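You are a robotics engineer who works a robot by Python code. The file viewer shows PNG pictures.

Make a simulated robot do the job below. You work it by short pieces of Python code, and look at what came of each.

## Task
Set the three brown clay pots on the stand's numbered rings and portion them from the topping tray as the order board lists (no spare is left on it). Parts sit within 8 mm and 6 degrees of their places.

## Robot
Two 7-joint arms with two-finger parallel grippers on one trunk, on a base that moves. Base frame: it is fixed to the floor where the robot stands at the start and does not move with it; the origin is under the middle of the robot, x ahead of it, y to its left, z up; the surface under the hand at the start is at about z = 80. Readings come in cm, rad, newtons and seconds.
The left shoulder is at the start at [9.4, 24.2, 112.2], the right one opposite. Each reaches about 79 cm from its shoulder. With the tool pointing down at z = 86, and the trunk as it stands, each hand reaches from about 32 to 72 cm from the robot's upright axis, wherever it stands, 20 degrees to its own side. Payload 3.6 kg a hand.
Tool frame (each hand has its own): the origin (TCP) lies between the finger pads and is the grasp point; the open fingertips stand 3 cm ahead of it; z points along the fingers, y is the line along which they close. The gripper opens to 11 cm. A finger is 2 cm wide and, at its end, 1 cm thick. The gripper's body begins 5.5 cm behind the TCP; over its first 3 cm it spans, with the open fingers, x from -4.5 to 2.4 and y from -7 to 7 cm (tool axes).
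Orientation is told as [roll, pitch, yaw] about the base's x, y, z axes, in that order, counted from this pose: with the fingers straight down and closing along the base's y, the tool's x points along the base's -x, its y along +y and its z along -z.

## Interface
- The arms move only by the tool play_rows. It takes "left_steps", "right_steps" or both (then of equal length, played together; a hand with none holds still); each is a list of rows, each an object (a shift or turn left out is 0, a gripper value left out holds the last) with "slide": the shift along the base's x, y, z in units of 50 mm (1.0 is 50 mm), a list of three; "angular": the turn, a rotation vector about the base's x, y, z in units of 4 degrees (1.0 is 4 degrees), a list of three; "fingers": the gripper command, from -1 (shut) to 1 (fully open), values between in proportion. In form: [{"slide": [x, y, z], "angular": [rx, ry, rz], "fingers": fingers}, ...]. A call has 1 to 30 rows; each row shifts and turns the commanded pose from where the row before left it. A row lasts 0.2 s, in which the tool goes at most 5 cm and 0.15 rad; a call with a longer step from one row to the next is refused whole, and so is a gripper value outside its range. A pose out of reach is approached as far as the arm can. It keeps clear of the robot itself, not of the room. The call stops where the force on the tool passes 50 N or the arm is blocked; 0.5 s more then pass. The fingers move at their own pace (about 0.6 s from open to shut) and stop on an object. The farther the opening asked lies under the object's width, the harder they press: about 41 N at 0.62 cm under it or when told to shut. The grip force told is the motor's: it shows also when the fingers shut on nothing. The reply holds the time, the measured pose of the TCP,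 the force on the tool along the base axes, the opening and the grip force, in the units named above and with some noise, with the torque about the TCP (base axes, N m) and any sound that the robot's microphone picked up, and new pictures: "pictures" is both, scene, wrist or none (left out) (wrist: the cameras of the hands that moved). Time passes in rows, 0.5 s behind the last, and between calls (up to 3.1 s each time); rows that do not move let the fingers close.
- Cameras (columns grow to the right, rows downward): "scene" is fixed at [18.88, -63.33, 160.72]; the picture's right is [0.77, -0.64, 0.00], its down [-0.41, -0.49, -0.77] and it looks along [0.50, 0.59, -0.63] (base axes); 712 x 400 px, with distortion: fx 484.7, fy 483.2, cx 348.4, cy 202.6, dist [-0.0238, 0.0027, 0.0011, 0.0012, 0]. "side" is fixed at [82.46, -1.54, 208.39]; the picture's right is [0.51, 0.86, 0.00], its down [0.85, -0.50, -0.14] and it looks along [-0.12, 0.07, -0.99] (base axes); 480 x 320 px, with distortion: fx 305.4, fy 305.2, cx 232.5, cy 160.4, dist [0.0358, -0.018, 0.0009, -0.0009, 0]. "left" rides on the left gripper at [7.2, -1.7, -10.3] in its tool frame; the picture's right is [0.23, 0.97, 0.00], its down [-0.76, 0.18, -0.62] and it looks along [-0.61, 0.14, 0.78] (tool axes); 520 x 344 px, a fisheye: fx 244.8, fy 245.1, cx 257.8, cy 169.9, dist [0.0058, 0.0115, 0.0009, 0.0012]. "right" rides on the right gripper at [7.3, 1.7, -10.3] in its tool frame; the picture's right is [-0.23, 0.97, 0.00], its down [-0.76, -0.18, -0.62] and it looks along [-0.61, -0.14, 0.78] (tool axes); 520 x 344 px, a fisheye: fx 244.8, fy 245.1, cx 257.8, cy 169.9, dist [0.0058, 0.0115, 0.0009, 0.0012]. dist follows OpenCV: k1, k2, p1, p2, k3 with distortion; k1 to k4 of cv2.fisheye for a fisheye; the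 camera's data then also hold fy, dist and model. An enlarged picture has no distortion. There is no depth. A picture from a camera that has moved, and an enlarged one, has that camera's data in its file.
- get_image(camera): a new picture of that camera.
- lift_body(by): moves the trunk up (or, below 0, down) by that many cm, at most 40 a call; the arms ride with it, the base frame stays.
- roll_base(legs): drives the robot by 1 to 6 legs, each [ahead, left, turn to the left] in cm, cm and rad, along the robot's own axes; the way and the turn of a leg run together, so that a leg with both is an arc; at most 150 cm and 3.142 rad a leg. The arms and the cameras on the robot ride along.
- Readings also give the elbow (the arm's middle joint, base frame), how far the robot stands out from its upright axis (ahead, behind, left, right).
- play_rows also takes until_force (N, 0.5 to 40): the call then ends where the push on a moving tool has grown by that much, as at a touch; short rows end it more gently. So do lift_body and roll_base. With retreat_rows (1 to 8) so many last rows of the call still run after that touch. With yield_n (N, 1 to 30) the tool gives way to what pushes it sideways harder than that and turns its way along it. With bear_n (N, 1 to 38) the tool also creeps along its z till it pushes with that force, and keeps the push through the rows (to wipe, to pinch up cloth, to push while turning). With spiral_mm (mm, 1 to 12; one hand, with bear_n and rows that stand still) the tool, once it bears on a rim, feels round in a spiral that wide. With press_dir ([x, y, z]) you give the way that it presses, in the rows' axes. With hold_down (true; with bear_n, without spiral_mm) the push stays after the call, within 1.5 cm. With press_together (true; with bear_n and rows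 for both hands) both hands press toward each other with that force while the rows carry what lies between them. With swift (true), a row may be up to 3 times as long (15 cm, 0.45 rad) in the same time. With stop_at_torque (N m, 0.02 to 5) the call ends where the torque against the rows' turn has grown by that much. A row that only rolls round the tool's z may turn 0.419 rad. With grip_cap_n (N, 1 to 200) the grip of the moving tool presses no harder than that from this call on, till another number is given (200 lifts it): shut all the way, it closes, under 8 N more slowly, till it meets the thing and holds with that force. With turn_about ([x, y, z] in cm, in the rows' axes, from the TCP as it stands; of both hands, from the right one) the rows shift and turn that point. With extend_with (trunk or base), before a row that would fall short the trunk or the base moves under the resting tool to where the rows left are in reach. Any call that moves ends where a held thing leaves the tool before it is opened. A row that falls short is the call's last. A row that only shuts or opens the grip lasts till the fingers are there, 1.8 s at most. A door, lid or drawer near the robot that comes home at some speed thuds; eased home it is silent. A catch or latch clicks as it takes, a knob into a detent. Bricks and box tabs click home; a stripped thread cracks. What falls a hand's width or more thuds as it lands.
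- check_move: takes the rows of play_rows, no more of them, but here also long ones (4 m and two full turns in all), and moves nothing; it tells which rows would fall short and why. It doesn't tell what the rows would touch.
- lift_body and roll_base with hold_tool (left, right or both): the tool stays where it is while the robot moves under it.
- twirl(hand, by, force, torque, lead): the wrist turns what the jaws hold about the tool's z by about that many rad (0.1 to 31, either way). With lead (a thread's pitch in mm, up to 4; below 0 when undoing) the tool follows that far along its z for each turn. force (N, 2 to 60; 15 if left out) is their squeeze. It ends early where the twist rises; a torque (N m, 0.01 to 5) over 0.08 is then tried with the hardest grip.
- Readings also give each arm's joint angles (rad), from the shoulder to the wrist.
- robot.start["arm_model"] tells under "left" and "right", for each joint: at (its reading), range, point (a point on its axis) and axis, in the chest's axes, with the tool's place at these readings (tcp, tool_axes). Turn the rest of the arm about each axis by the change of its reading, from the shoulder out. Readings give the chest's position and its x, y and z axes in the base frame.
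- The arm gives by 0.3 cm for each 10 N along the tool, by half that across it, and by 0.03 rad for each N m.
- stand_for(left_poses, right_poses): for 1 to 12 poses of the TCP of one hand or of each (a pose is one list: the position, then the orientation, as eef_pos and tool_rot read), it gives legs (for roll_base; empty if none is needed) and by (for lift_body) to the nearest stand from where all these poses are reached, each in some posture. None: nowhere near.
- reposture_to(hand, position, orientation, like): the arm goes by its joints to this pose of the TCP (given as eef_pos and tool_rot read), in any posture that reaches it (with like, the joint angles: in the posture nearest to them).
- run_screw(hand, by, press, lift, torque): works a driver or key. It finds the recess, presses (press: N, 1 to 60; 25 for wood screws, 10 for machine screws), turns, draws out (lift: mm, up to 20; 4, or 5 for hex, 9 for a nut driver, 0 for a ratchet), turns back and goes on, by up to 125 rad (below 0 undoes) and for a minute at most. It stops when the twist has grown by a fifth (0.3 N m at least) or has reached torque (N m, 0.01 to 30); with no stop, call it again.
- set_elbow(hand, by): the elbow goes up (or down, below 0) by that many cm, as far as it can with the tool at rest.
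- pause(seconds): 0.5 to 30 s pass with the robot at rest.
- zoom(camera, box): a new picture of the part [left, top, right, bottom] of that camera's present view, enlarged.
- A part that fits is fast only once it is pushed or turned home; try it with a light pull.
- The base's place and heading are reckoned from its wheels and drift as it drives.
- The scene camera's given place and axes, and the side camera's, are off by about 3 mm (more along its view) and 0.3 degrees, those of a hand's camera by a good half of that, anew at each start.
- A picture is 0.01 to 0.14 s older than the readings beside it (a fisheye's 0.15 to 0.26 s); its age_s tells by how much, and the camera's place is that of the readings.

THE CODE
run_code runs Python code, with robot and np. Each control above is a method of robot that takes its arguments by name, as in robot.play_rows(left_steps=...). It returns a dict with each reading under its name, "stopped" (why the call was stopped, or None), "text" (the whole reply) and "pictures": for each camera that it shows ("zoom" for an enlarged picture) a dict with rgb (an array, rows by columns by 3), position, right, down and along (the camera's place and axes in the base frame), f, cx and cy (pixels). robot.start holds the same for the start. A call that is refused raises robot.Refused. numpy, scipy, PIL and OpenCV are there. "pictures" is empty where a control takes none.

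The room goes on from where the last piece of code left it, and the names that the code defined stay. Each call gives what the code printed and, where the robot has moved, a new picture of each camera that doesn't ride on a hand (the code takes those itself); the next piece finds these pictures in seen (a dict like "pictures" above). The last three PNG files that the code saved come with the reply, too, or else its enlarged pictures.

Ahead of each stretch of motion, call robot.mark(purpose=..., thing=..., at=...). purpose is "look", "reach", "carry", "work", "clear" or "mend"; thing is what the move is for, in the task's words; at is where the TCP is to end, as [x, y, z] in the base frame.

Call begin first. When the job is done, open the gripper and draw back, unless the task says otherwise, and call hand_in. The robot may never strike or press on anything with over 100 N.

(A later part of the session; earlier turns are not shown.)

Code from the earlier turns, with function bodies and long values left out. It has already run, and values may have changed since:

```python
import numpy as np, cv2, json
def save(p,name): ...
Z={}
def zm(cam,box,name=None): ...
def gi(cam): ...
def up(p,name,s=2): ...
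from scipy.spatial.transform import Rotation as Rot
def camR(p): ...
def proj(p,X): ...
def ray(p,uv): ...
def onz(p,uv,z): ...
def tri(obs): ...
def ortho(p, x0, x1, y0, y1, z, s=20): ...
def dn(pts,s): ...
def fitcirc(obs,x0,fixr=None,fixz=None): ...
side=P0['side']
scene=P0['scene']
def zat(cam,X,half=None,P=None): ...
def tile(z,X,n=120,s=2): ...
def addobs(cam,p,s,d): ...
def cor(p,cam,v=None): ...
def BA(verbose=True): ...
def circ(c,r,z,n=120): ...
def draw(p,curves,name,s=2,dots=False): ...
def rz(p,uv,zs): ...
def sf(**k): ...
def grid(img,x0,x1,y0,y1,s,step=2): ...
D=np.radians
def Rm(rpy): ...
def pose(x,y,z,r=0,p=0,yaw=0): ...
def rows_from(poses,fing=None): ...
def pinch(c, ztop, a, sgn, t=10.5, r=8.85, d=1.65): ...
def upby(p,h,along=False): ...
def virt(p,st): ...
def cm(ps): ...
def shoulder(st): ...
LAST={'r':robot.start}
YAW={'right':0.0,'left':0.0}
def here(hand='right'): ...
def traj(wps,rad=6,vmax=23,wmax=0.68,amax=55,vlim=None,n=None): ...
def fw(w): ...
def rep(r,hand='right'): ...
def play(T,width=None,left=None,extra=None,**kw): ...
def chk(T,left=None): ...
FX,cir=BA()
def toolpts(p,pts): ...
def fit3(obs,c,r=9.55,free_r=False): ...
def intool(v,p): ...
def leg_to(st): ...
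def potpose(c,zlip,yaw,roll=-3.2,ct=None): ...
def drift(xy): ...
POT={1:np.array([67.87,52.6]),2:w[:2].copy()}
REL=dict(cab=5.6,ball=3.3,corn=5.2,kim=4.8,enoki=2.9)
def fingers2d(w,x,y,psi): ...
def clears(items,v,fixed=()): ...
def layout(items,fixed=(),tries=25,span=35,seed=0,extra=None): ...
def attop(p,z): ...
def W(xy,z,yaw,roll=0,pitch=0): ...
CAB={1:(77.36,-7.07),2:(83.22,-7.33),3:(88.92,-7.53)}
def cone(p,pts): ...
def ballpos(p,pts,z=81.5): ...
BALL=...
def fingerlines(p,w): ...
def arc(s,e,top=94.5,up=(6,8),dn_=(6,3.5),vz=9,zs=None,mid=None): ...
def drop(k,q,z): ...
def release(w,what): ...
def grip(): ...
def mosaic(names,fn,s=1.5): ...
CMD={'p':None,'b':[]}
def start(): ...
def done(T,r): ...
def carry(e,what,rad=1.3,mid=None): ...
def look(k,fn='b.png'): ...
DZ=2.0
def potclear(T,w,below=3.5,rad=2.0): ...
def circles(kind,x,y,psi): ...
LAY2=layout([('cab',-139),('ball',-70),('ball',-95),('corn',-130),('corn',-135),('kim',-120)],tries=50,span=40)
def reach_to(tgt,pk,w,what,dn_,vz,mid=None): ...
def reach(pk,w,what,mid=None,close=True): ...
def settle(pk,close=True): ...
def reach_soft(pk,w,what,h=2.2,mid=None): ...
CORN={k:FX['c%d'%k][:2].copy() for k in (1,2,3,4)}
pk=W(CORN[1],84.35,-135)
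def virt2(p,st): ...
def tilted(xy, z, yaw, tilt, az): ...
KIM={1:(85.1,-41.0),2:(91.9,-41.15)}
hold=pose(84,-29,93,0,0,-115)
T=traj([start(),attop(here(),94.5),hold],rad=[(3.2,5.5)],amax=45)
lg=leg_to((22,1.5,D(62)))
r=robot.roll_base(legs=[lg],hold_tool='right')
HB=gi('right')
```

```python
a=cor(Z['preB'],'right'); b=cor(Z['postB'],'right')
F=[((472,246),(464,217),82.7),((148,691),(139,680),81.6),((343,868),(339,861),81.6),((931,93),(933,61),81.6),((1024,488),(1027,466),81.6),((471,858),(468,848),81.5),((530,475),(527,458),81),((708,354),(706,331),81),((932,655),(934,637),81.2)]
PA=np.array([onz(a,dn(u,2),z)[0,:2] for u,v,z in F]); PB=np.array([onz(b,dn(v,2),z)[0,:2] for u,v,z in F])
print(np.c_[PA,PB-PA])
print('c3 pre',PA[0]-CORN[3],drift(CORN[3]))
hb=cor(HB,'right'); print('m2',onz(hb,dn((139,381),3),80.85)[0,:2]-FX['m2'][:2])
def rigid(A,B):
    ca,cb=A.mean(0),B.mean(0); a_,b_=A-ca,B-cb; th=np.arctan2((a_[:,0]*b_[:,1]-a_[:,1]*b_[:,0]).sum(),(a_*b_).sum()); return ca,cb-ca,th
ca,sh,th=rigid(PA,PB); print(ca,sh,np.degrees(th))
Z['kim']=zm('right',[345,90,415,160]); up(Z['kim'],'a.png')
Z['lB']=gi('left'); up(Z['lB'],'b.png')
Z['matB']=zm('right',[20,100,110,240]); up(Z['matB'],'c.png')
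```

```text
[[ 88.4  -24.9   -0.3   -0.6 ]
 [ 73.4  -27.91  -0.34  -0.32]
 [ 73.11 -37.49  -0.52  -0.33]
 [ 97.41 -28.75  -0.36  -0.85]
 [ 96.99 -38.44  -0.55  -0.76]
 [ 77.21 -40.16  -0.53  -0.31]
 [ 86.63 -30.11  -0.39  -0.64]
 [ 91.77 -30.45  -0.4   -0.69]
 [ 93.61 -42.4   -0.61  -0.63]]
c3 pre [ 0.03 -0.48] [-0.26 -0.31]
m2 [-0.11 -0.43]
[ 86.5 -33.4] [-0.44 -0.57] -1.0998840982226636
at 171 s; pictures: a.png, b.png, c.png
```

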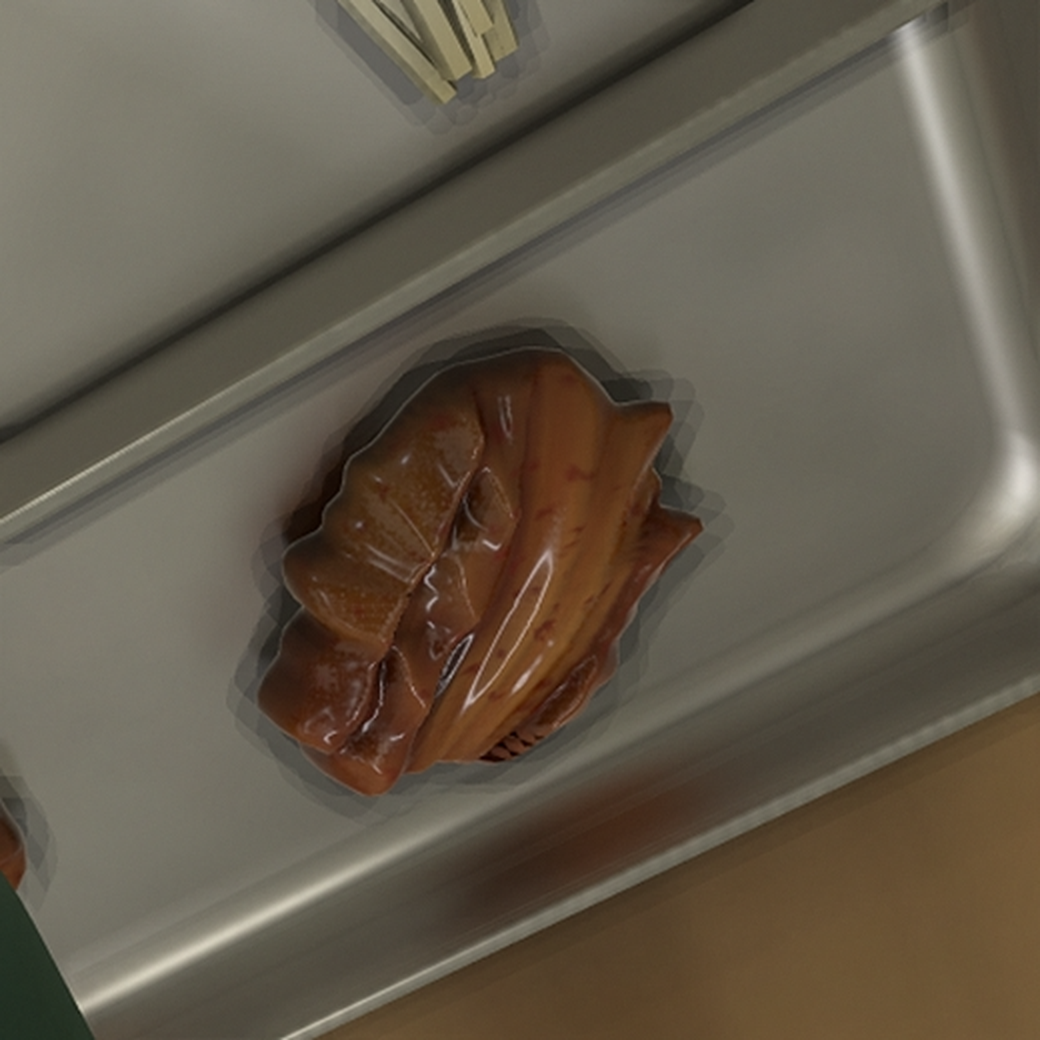

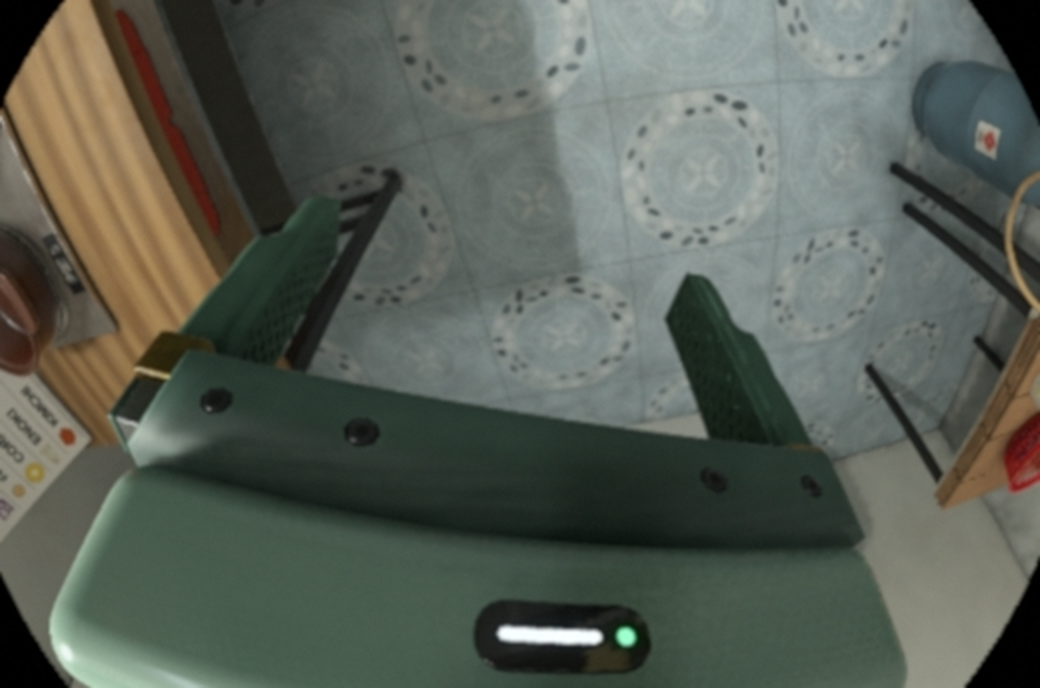

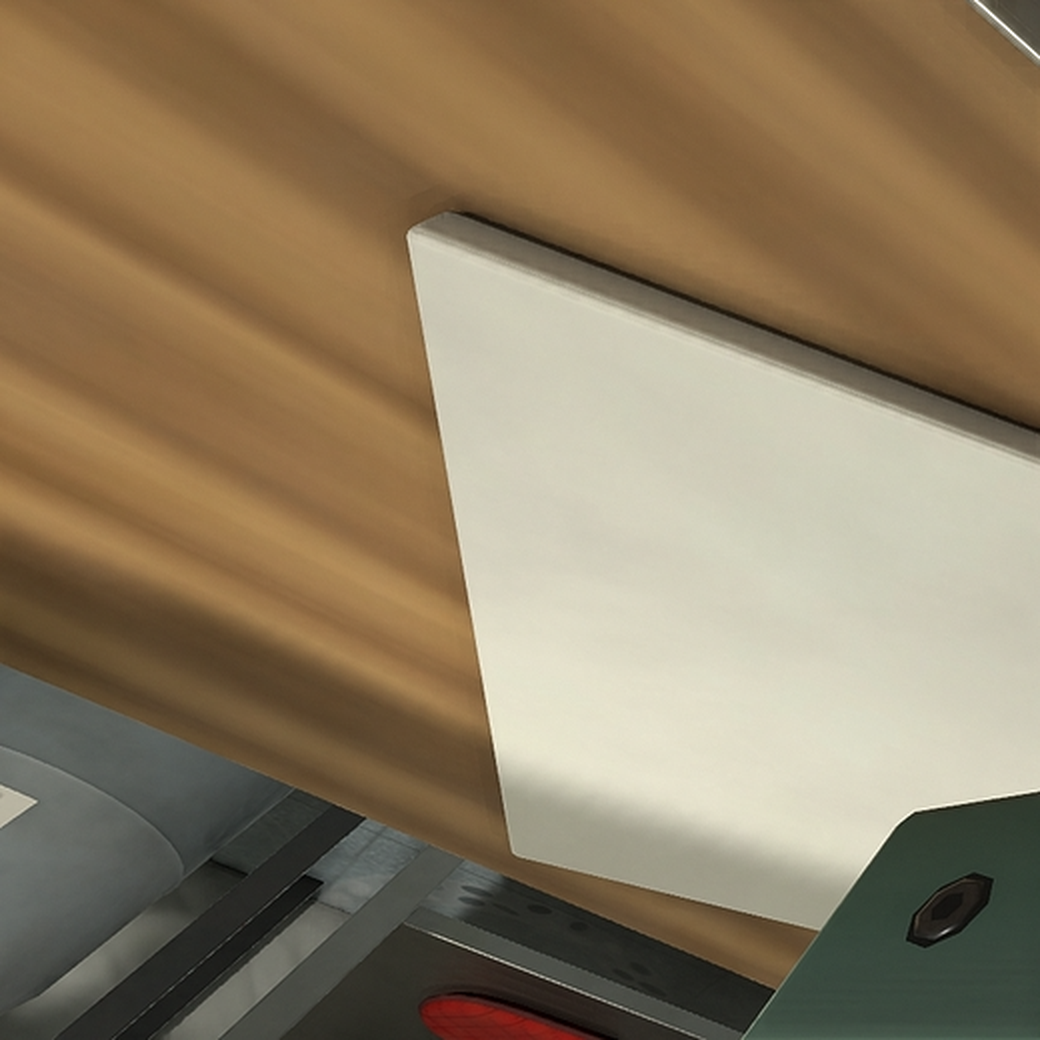

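```python
driftA=drift
def drift(xy):
    xy=np.array(xy,float)[:2]; d=xy-ca; return driftA(xy)+sh+th*np.array([-d[1],d[0]])
print(drift(KIM[2]),drift(POT[2]),drift(POT[1]))
Z['lB2']=zm('left',[10,105,70,185]); up(Z['lB2'],'a.png')
Z['ls']=zm('side',[170,0,300,80]); up(Z['ls'],'b.png',2)
print(onz(cor(Z['matB'],'right'),dn([(408,234),(513,853)],2),80.85)[:,:2]-np.array([FX['m2'][:2],FX['m1'][:2]]),drift(FX['m2']),drift(FX['m1']))
k=cor(Z['kim'],'right'); grid(ortho(k,87,96,-47,-37,81.2,80),87,96,-47,-37,80,1).save('c.png')
```

```text
[-0.95 -1.  ] [ 0.88 -0.35] [ 1.41 -0.4 ]
[[-0.23 -0.34]
 [-0.31  0.25]] [-0.28 -0.19] [-0.51  0.35]
at 171 s; pictures: a.png, b.png, c.png
```

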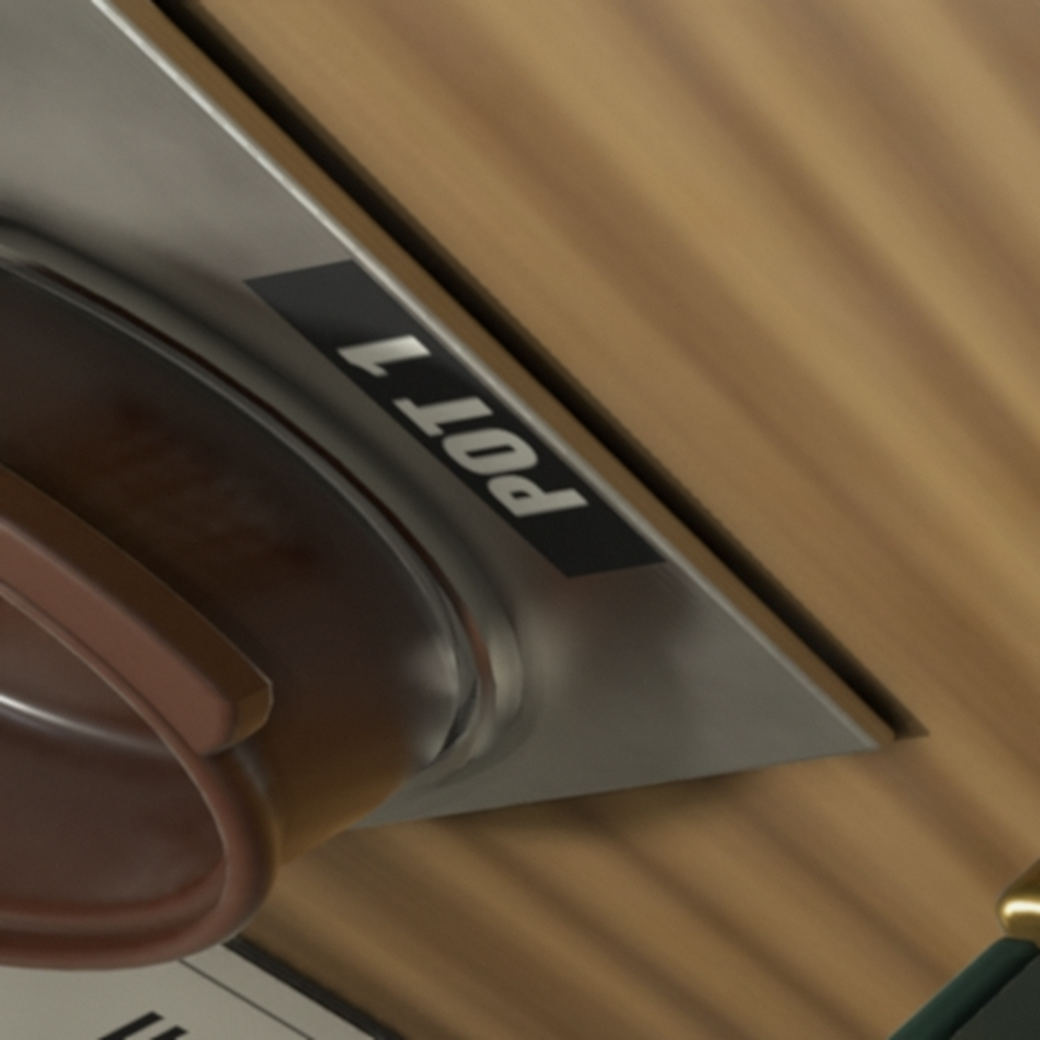

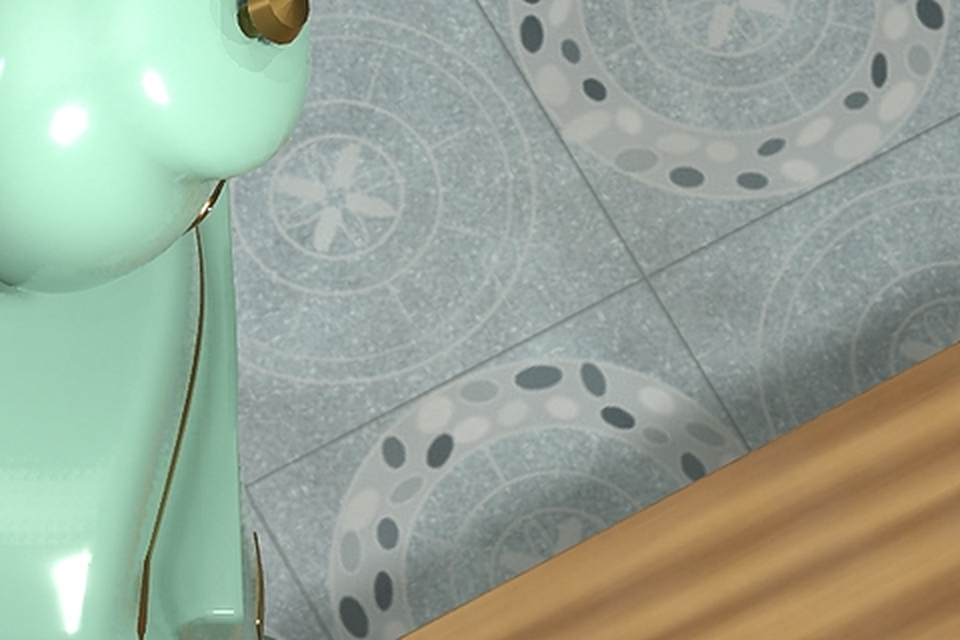

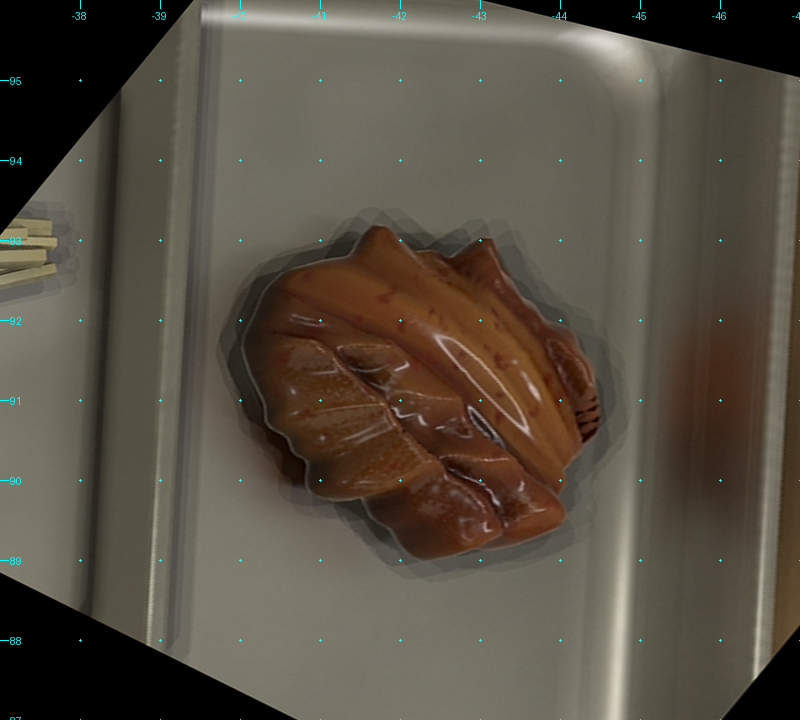

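```python
lb=cor(Z['lB2'],'left')
for n,uv in dict(l1a=(353,260),l1d=(243,282),l1b=(667,561),l1c=(567,578),s1n=(878,747)).items(): print(n,onz(lb,dn(uv,2),81.02)[0,:2]-FX[n][:2],drift(FX[n]))
HD=np.degrees(th)
pk=tilted(np.array(KIM[2])+drift(KIM[2])+[0.03,-0.03],83.7,-124,3,-43); print(pk[:3],np.degrees(pk[3:]),np.hypot(*(pk[:2]-shoulder(LAST['r']['robot x, y, heading']))))
hv=upby(pk,2.0); T=traj([start(),attop(pk,90.5),hv],rad=[(8,4)],amax=40,vmax=16); ok=chk(np.r_[T,[pk]]); print(ok)
if ok:
    r=play(T); done(T,r); Z['o']=zm('right',[170,30,370,200])
    r=settle(pk); Z['q']=zm('right',[170,30,370,200]); mosaic(['o','p','q'],'a.png',1); look(2)
```

```text
l1a [ 1.2  -0.54] [ 1.34 -0.06]
l1d [ 1.35 -0.65] [ 1.34 -0.13]
l1b [ 1.35 -0.49] [ 1.54 -0.08]
l1c [ 1.46 -0.6 ] [ 1.54 -0.15]
s1n [ 1.39 -0.14] [ 1.69 -0.08]
[ 90.89 -42.1   83.7 ] [   2.96   -0.47 -124.01] 59.13342819773217
True
t=173.0 stop None pos [ 90.84 -42.09  85.72] rpy [   2.81   -0.29 -124.05] F [ 0.  -0.5 -0.2] T [ 0.02 -0.01 -0.01] w 4.97 g 0.0
t=174.6 stop None pos [ 90.94 -42.09  83.66] rpy [   2.98   -0.4  -124.05] F [0.8 0.4 0.8] T [-0.01 -0.01  0.03] w 4.97 g 0.0
   err [ 0.05  0.01 -0.04]
t=176.6 stop None pos [ 90.96 -42.07  83.7 ] rpy [   2.98   -0.52 -124.05] F [-0.8 -0.6  1. ] T [-0.01 -0.01  0.02] w 3.29 g 5.3
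at 177 s; pictures: scene, side, a.png, b.png
```

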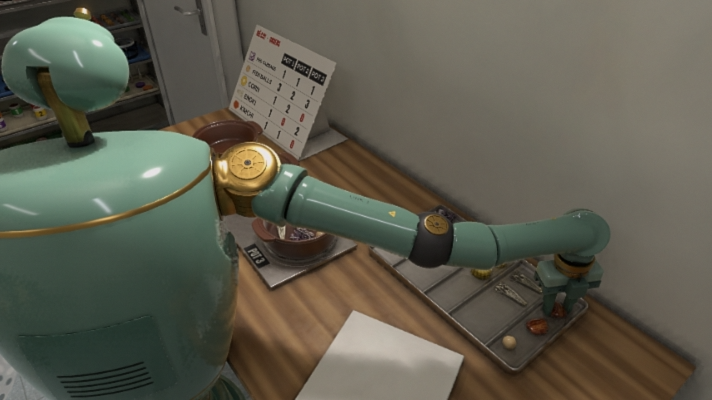

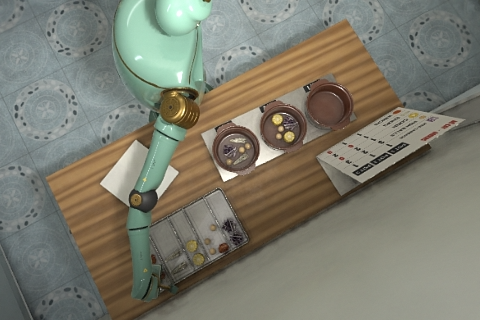

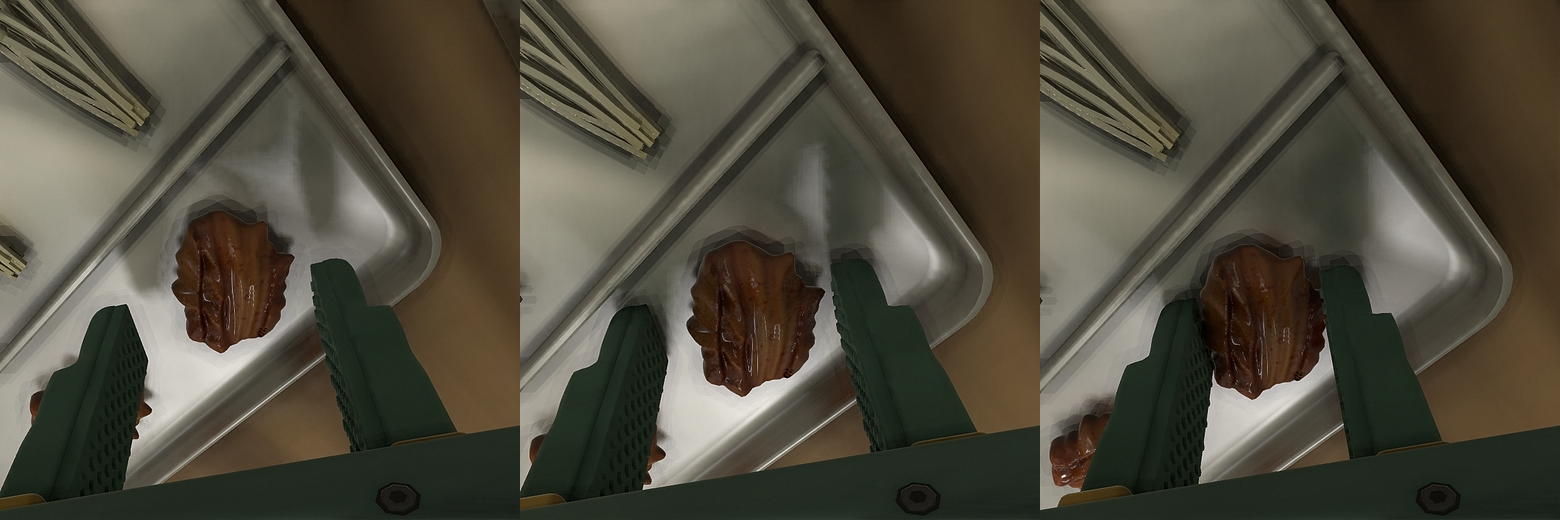

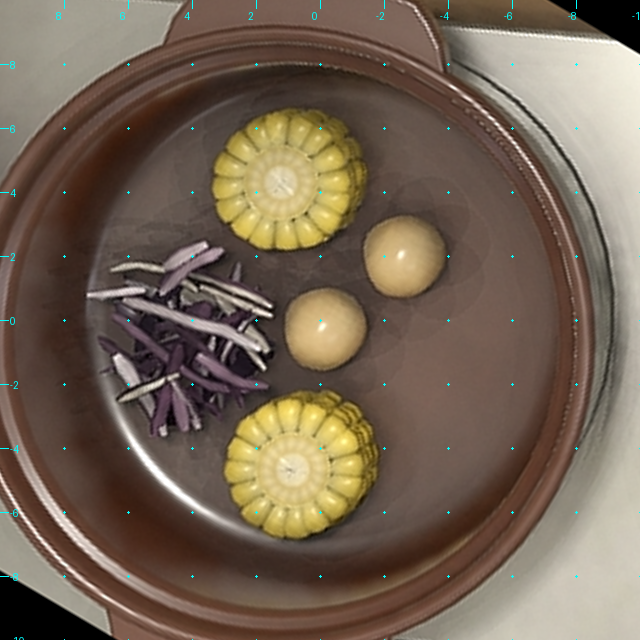

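```python
e=drop(2,LAY2[5],83.7+DZ); e[3:5]=here()[3:5]
carry(e,'kimchi into pot 2',rad=2.2,mid=[pose(80,4,94.5,3,0,-116)])
dd=cor(Z['d'],'right'); up(Z['d'],'a.png')
SH=shoulder(LAST['r']['robot x, y, heading']); P1=POT[1]+drift(POT[1]); print(SH,np.hypot(*(P1-SH)))
REL.update(kim=4.3,corn=5.0)
kinds=['cab','ball','ball','ball','corn','enoki','kim']
lim=np.array([60.0 if k!='ball' else 62.0 for k in kinds])
LAY1=layout([('cab',-135),('ball',-92),('ball',-92),('ball',-92),('corn',-130),('enoki',-90),('kim',-150)],tries=60,span=45,extra=lambda v: lim-np.hypot(*(P1+v[:,:2]-SH).T))
print(np.hypot(*(P1+LAY1[:,:2]-SH).T))
```

```text
carry rows 23 clear 0.79
t=182.0 stop None pos [65.3  26.92 85.68] rpy [   3.09   -0.69 -110.35] F [0.7 0.7 0.5] T [ 0.04  0.   -0.02] w 3.29 g 5.2
   err [ 0.01  0.04 -0.02]
[48.09 -1.29] 57.5382452269118
clearance 0.3
cab [-4.32 -1.45] -150
ball [-3.51  2.55] -92
ball [-1.03 -5.49] -101
ball [-0.93  5.1 ] -92
corn [ 1.79 -2.95] -126
enoki [0.44 1.69] -116
kim [4.87 0.55] -161
[54.71 58.76 52.07 62.   55.52 59.27 60.  ]
at 182 s; pictures: scene, side, a.png
```

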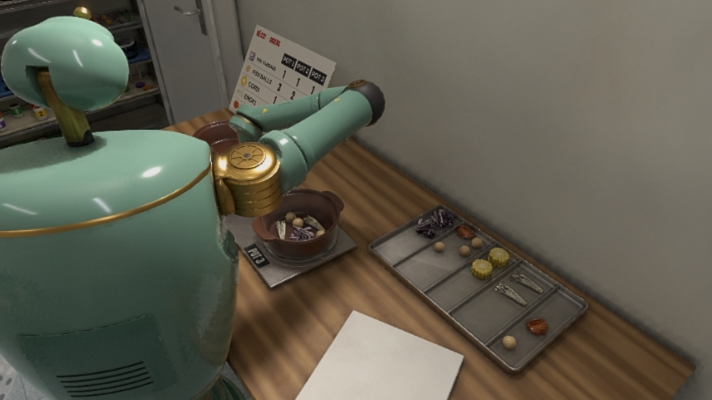

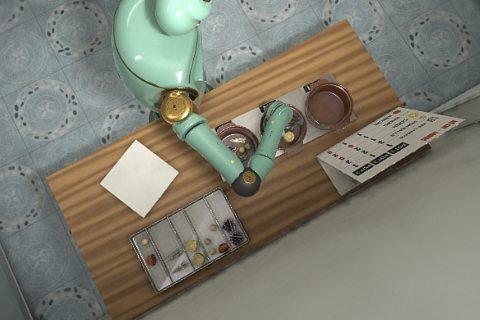

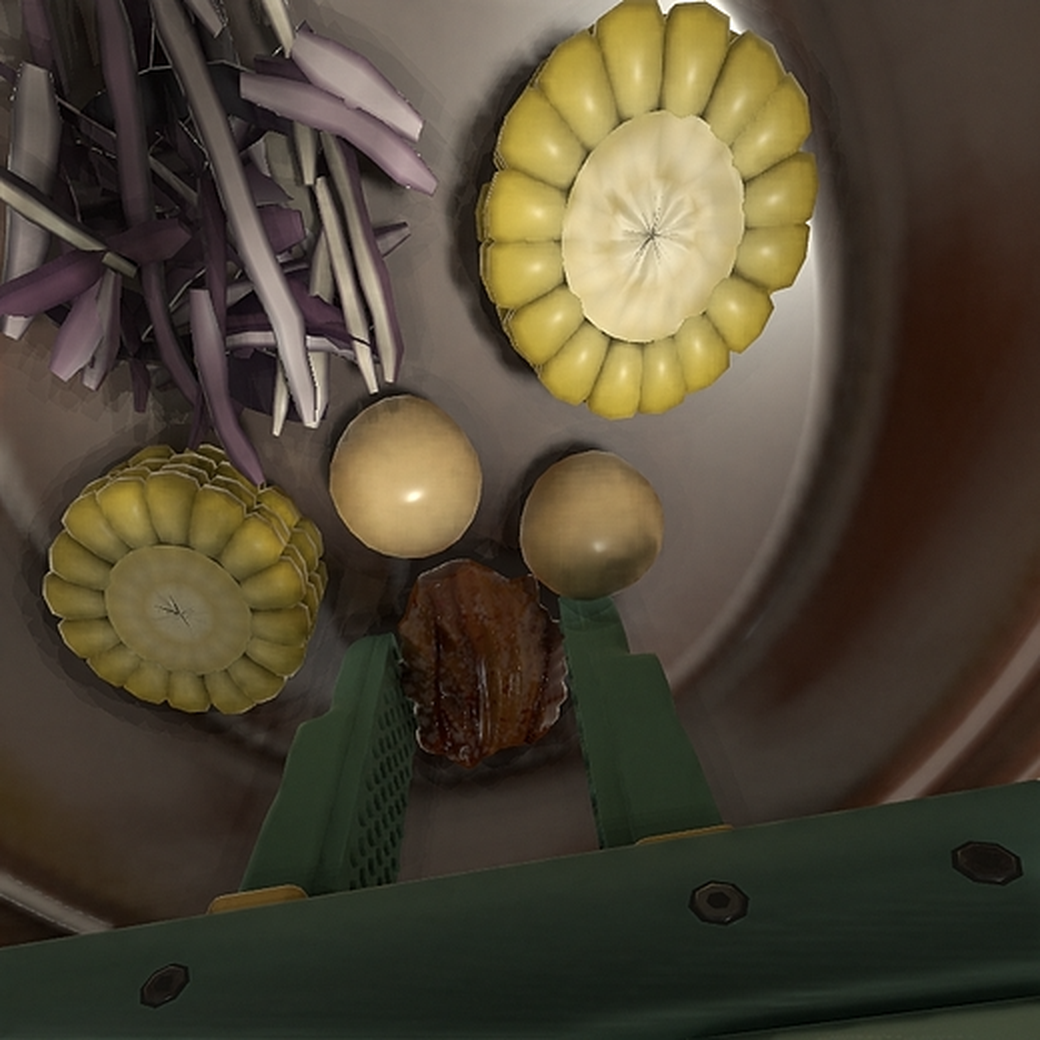

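```python
cp=cor(Z['pot'],'side')['position']
for uv,o in [((654,236),(4.3,1.15)),((176,609),(-4.65,0.95))]:
    P=np.r_[POT[2]+o,83]; P=cp+(P-cp)*(84.5-cp[2])/(83-cp[2]); print(onz(dd,dn(uv,2),84.5)[0,:2]-P[:2],drift(P))
REL.update(kim=5.0)
lim=np.array([60.5 if k!='ball' else 62.5 for k in kinds])
LAY1=layout([('cab',-135),('ball',-92),('ball',-92),('ball',-92),('corn',-130),('enoki',-90),('kim',-115)],tries=150,span=60,seed=3,extra=lambda v: lim-np.hypot(*(P1+v[:,:2]-SH).T))
print(np.hypot(*(P1+LAY1[:,:2]-SH).T))
```

```text
[ 0.46 -0.63] [ 0.9  -0.46]
[ 0.42 -0.52] [ 0.89 -0.24]
clearance 0.3
cab [4.49 0.74] -159
ball [-0.69  5.53] -83
ball [1.93 3.92] -63
ball [-1.44 -5.39] -105
corn [-0.64  1.11] -143
enoki [-4.04 -2.18] -85
kim [ 1.68 -3.35] -107
[60.   62.49 61.89 52.   58.35 54.1  55.12]
at 182 s; pictures: none, as the robot has not moved
```

```python
e_k=here()
def drift(xy):
    xy=np.array(xy,float)[:2]; return np.array([-0.95+0.0185*(xy[1]+41),-1.0-0.0185*(xy[0]-91)])
release(4.3,'kimchi in pot 2')
pk=W(CAB[3],83.9,-134.7)
r=reach_to(upby(pk,2.6),pk,5.4,'red cabbage for pot 1',(10,5.5),8,mid=[pose(78,12,94.5,1,0,-120)])
Z['o']=zm('right',[150,10,390,200]); up(Z['o'],'a.png'); look(2)
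print('kimchi TCP rel pot',e_k[:3]+Rm(e_k[3:]).apply([0,0,-2.6])-np.r_[POT[2],0])
```

```text
t=182.8 stop None pos [65.18 26.94 85.76] rpy [   3.09   -0.8  -110.41] F [ 0.6 -0.2  0.6] T [-0.03 -0.01 -0.01] w 4.28 g 0.0
reach rows 15 clear 1.31
t=186.2 stop None pos [88.65 -8.37 86.53] rpy [   0.06   -0.4  -134.65] F [ 0.1 -0.4 -0.5] T [-0.02  0.   -0.02] w 5.37 g 0.1
kimchi TCP rel pot [-0.67 -4.67 83.08]
at 186 s; pictures: scene, side, a.png, b.png
```

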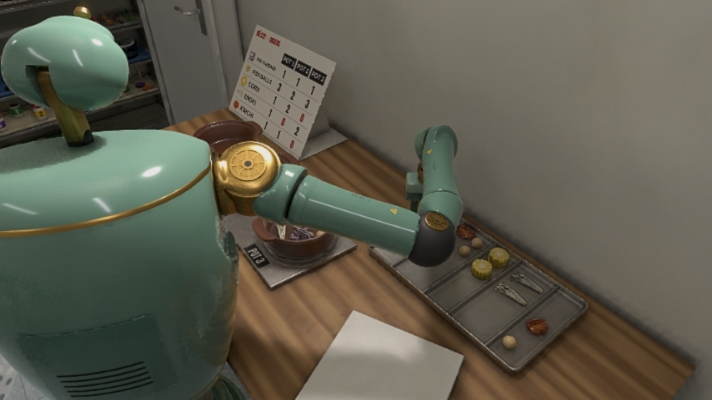

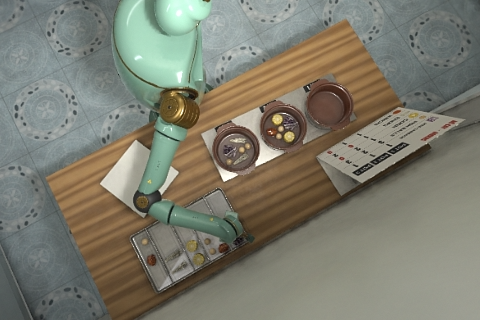

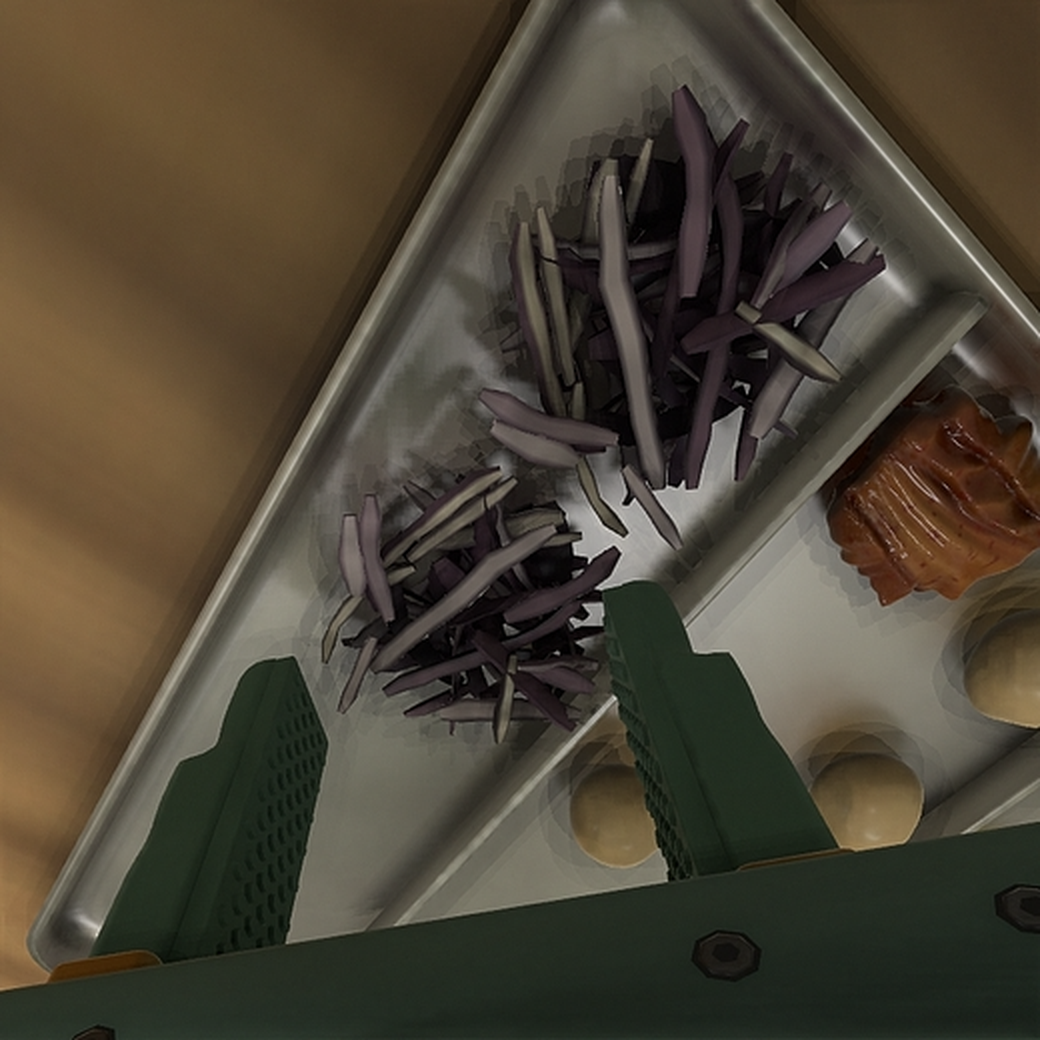

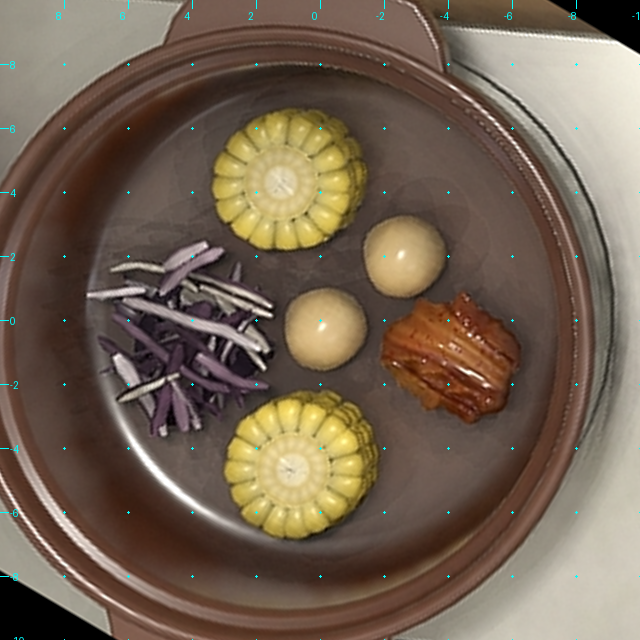

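```python
o=cor(Z['o'],'right'); h=cor(Z['h12'],'right')
ds=[]
for u,v,z in [((770,182),(552,530),82.4),((537,393),(376,668),82.2),((666,497),(499,742),82.15),((562,138),(371,495),82.35),((918,210),(679,546),82.0)]:
    pa=onz(h,dn(u,2),z)[0,:2]; pb=onz(o,dn(v,2),z)[0,:2]; d=pb-pa+driftA(pa)+[0.04,0]-drift(pa); ds.append(d); print(pa,d)
TR=np.median(ds,0); print(TR)
pk=W(CAB[3],83.9,-134.7); pk[:2]+=TR
if np.linalg.norm(TR)<0.5:
    r=settle(pk); Z['q']=zm('right',[170,30,370,200]); mosaic(['p','q'],'a.png',1.3)
```

```text
[91.5  -8.06] [-0.06  0.08]
[87.24 -6.86] [0.04 0.1 ]
[87.12 -9.98] [0.01 0.12]
[90.2  -5.12] [0.02 0.1 ]
[ 92.59 -10.39] [-0.21  0.16]
[0.01 0.1 ]
t=187.7 stop None pos [88.68 -8.43 83.8 ] rpy [   0.11   -0.06 -134.82] F [0.1 0.7 0.5] T [-0.01  0.    0.  ] w 5.37 g 0.1
   err [ 0.08 -0.03 -0.1 ]
t=188.7 stop None pos [88.76 -8.4  83.95] rpy [   0.11   -0.06 -134.82] F [-0.7  0.6  0.5] T [ 0.01  0.01 -0.02] w 4.49 g 10.2
at 189 s; pictures: scene, side, a.png
```

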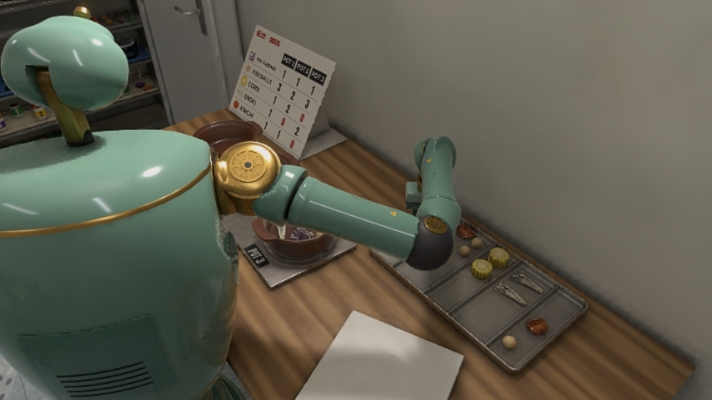

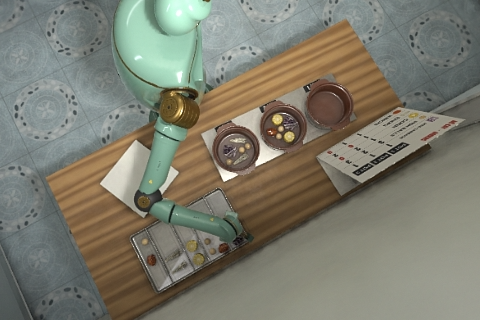

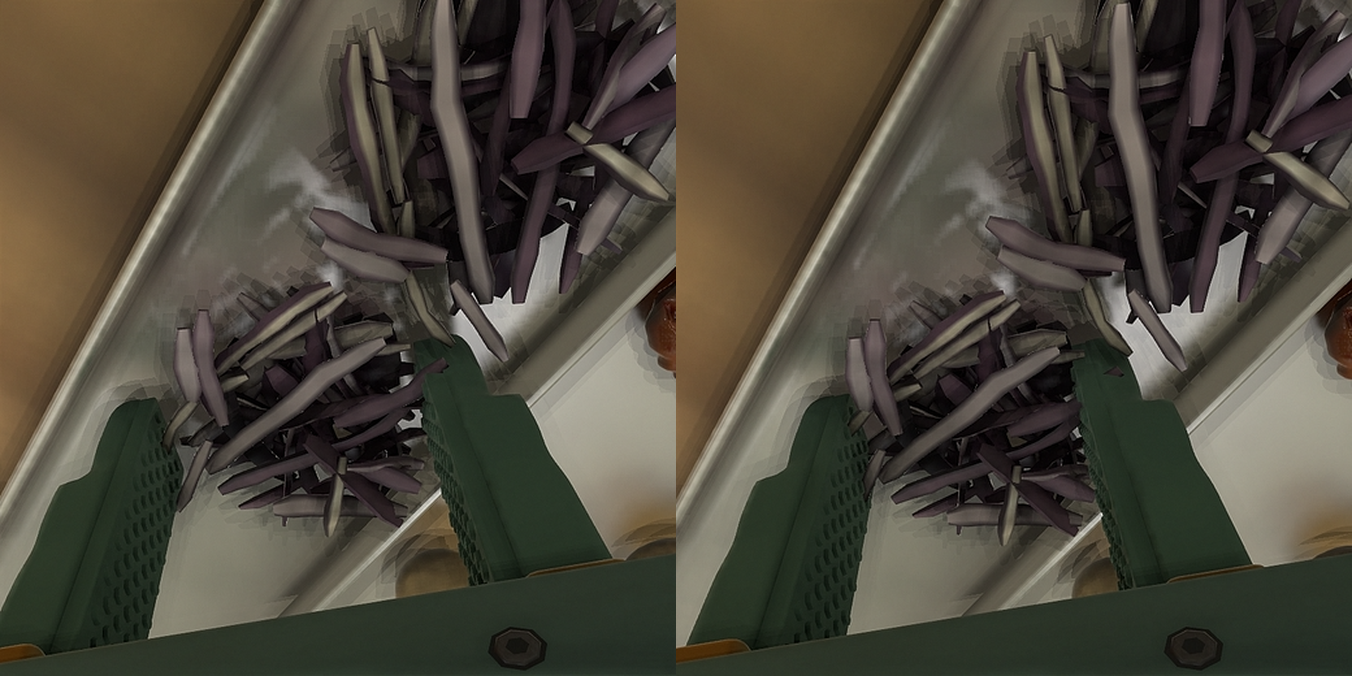

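```python
sc=cor(scene,'scene'); sd=cor(side,'side')
B0=tri([(cor(Z['stand_side'],'side'),dn((1017,705),3)),(cor(Z['stand_scene2'],'scene'),dn((871,165),2))])[0]
B1=tri([(sd,(362,183)),(sc,(335.5,63.5))])[0]; B2=tri([(sd,(464,120)),(sc,(257,25))])[0]; print(B0,B1,B2)
BN=np.cross(B1-B0,B2-B0); BN/=np.linalg.norm(BN); BN*=-np.sign(BN[0])
def boardclear(T):
    pts=[[a,b,-5.5] for a in(-4.5,2.4) for b in(-7,7)]+[[a,b,c] for a in(5,9.8) for b in(-1,4.2) for c in(-8,-12.5)]+[[a,b,3] for a in(-3.6,3.6) for b in(-3.8,3.8)]
    m=99
    for p in T:
        Q=toolpts(p,pts); Q[:,:2]-=drift(POT[1]); s=(Q[:,1]>B0[1]-3)
        if s.any(): m=min(m,((Q[s]-B0)@BN).min())
    return round(float(m),1)
def drift(xy):
    xy=np.array(xy,float)[:2]; return np.array([-0.95+0.0195*(xy[1]+41),-0.97-0.0165*(xy[0]-91)])
def drop1(q,z,rr=1.0):
    xy=POT[1]+q[:2]; xy=xy+drift(xy); v=xy-SH; tl=max(0,np.degrees((np.hypot(*v)-58.2)/21.4))
    e=tilted(xy,z+rr*np.sin(D(tl)),np.degrees(q[2]),tl,np.degrees(np.arctan2(v[1],v[0]))); print('tilt',round(tl,1),e[:3]); return e
def carry1(e,what,rad,mid=None):
    T=arc(start(),e,up=(6.5,9),dn_=(6,3.8),vz=6,mid=mid); b=boardclear(T); print('board',b); assert b>1.5
    return carry(e,what,rad=rad,mid=mid)
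carry1(drop1(LAY1[0],83.9+DZ,2.3),'red cabbage into pot 1',2.35)
up(Z['d'],'a.png')
```

```text
[83.25 38.37 80.44] [ 98.17  38.76 106.09] [ 97.75  79.95 106.33]
tilt 3.6 [73.18 52.54 86.04]
board 6.5
carry rows 21 clear 0.76
t=193.4 stop None pos [73.11 52.51 86.1 ] rpy [  -2.52    2.52 -159.05] F [-0.5  0.   1. ] T [-0.03  0.03 -0.02] w 4.5 g 10.0
   err [-0.07 -0.03  0.06]
at 193 s; pictures: scene, side, a.png
```

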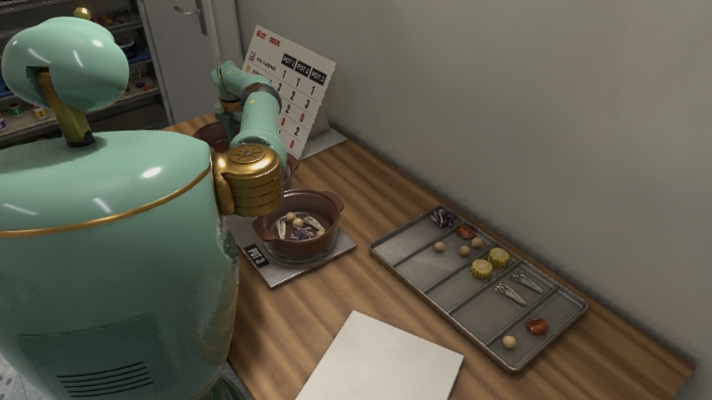

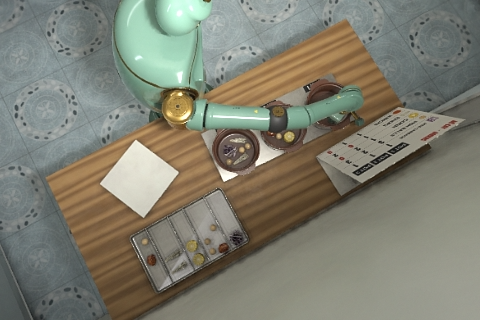

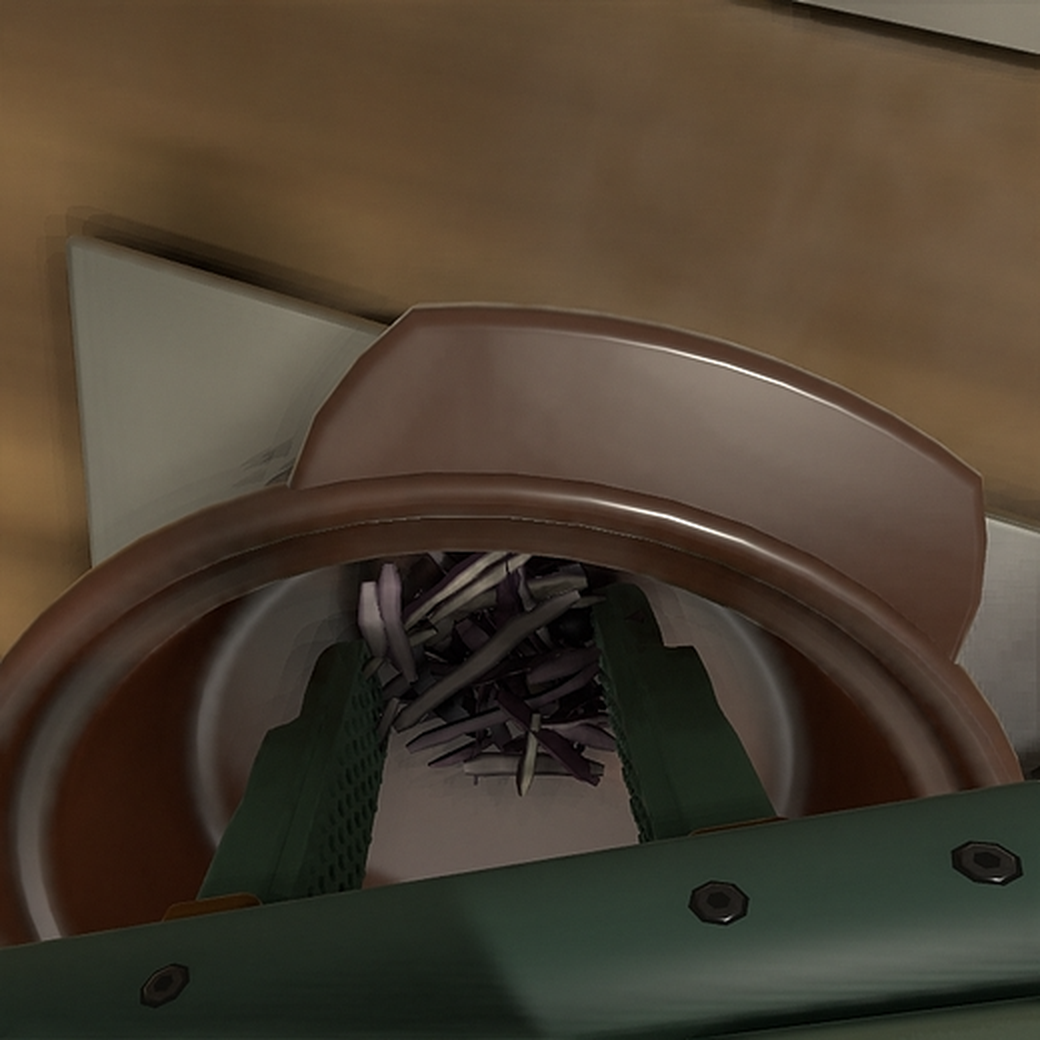

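```python
dd=cor(Z['d'],'right'); print('s1f',onz(dd,dn((70,240),2),81.0)[0,:2]-FX['s1f'][:2],drift(FX['s1f']))
print('rim',fitcirc([(dd,dn([(0,662),(92,568),(200,512),(290,487),(450,472),(960,665),(1020,770)],2))],[68.7,52,88.1,9.55],fixz=88.15,fixr=9.55)[0][:2]-POT[1],drift(POT[1]))
release(5.4,'red cabbage in pot 1')
pk=W(BALL[4],83.75,-93)
r=reach(pk,3.6,'fish ball for pot 1')
Z['q']=zm('right',[170,30,370,200]); mosaic(['p','q'],'a.png',1.3); look(1)
```

```text
s1f [ 1.25 -0.75] [ 1.06 -0.76]
rim [ 0.91 -0.57] [ 0.88 -0.59]
t=193.9 stop None pos [73.22 52.52 86.04] rpy [  -2.46    2.64 -159.05] F [-0.6 -0.5  0.2] T [0.02 0.01 0.01] w 5.38 g 0.0
reach rows 22 clear 0.52
t=198.8 stop None pos [ 86.34 -14.76  83.65] rpy [ -0.11   0.06 -92.76] F [-0.8 -0.8  0.4] T [-0.03 -0.03  0.02] w 3.64 g 0.2
   err [ 0.16 -0.26 -0.1 ]
t=200.1 stop None pos [ 86.34 -14.73  83.7 ] rpy [ -0.11   0.   -92.88] F [0.8 0.  0.1] T [0.   0.01 0.01] w 2.3 g 8.6
at 200 s; pictures: scene, side, a.png, b.png
```

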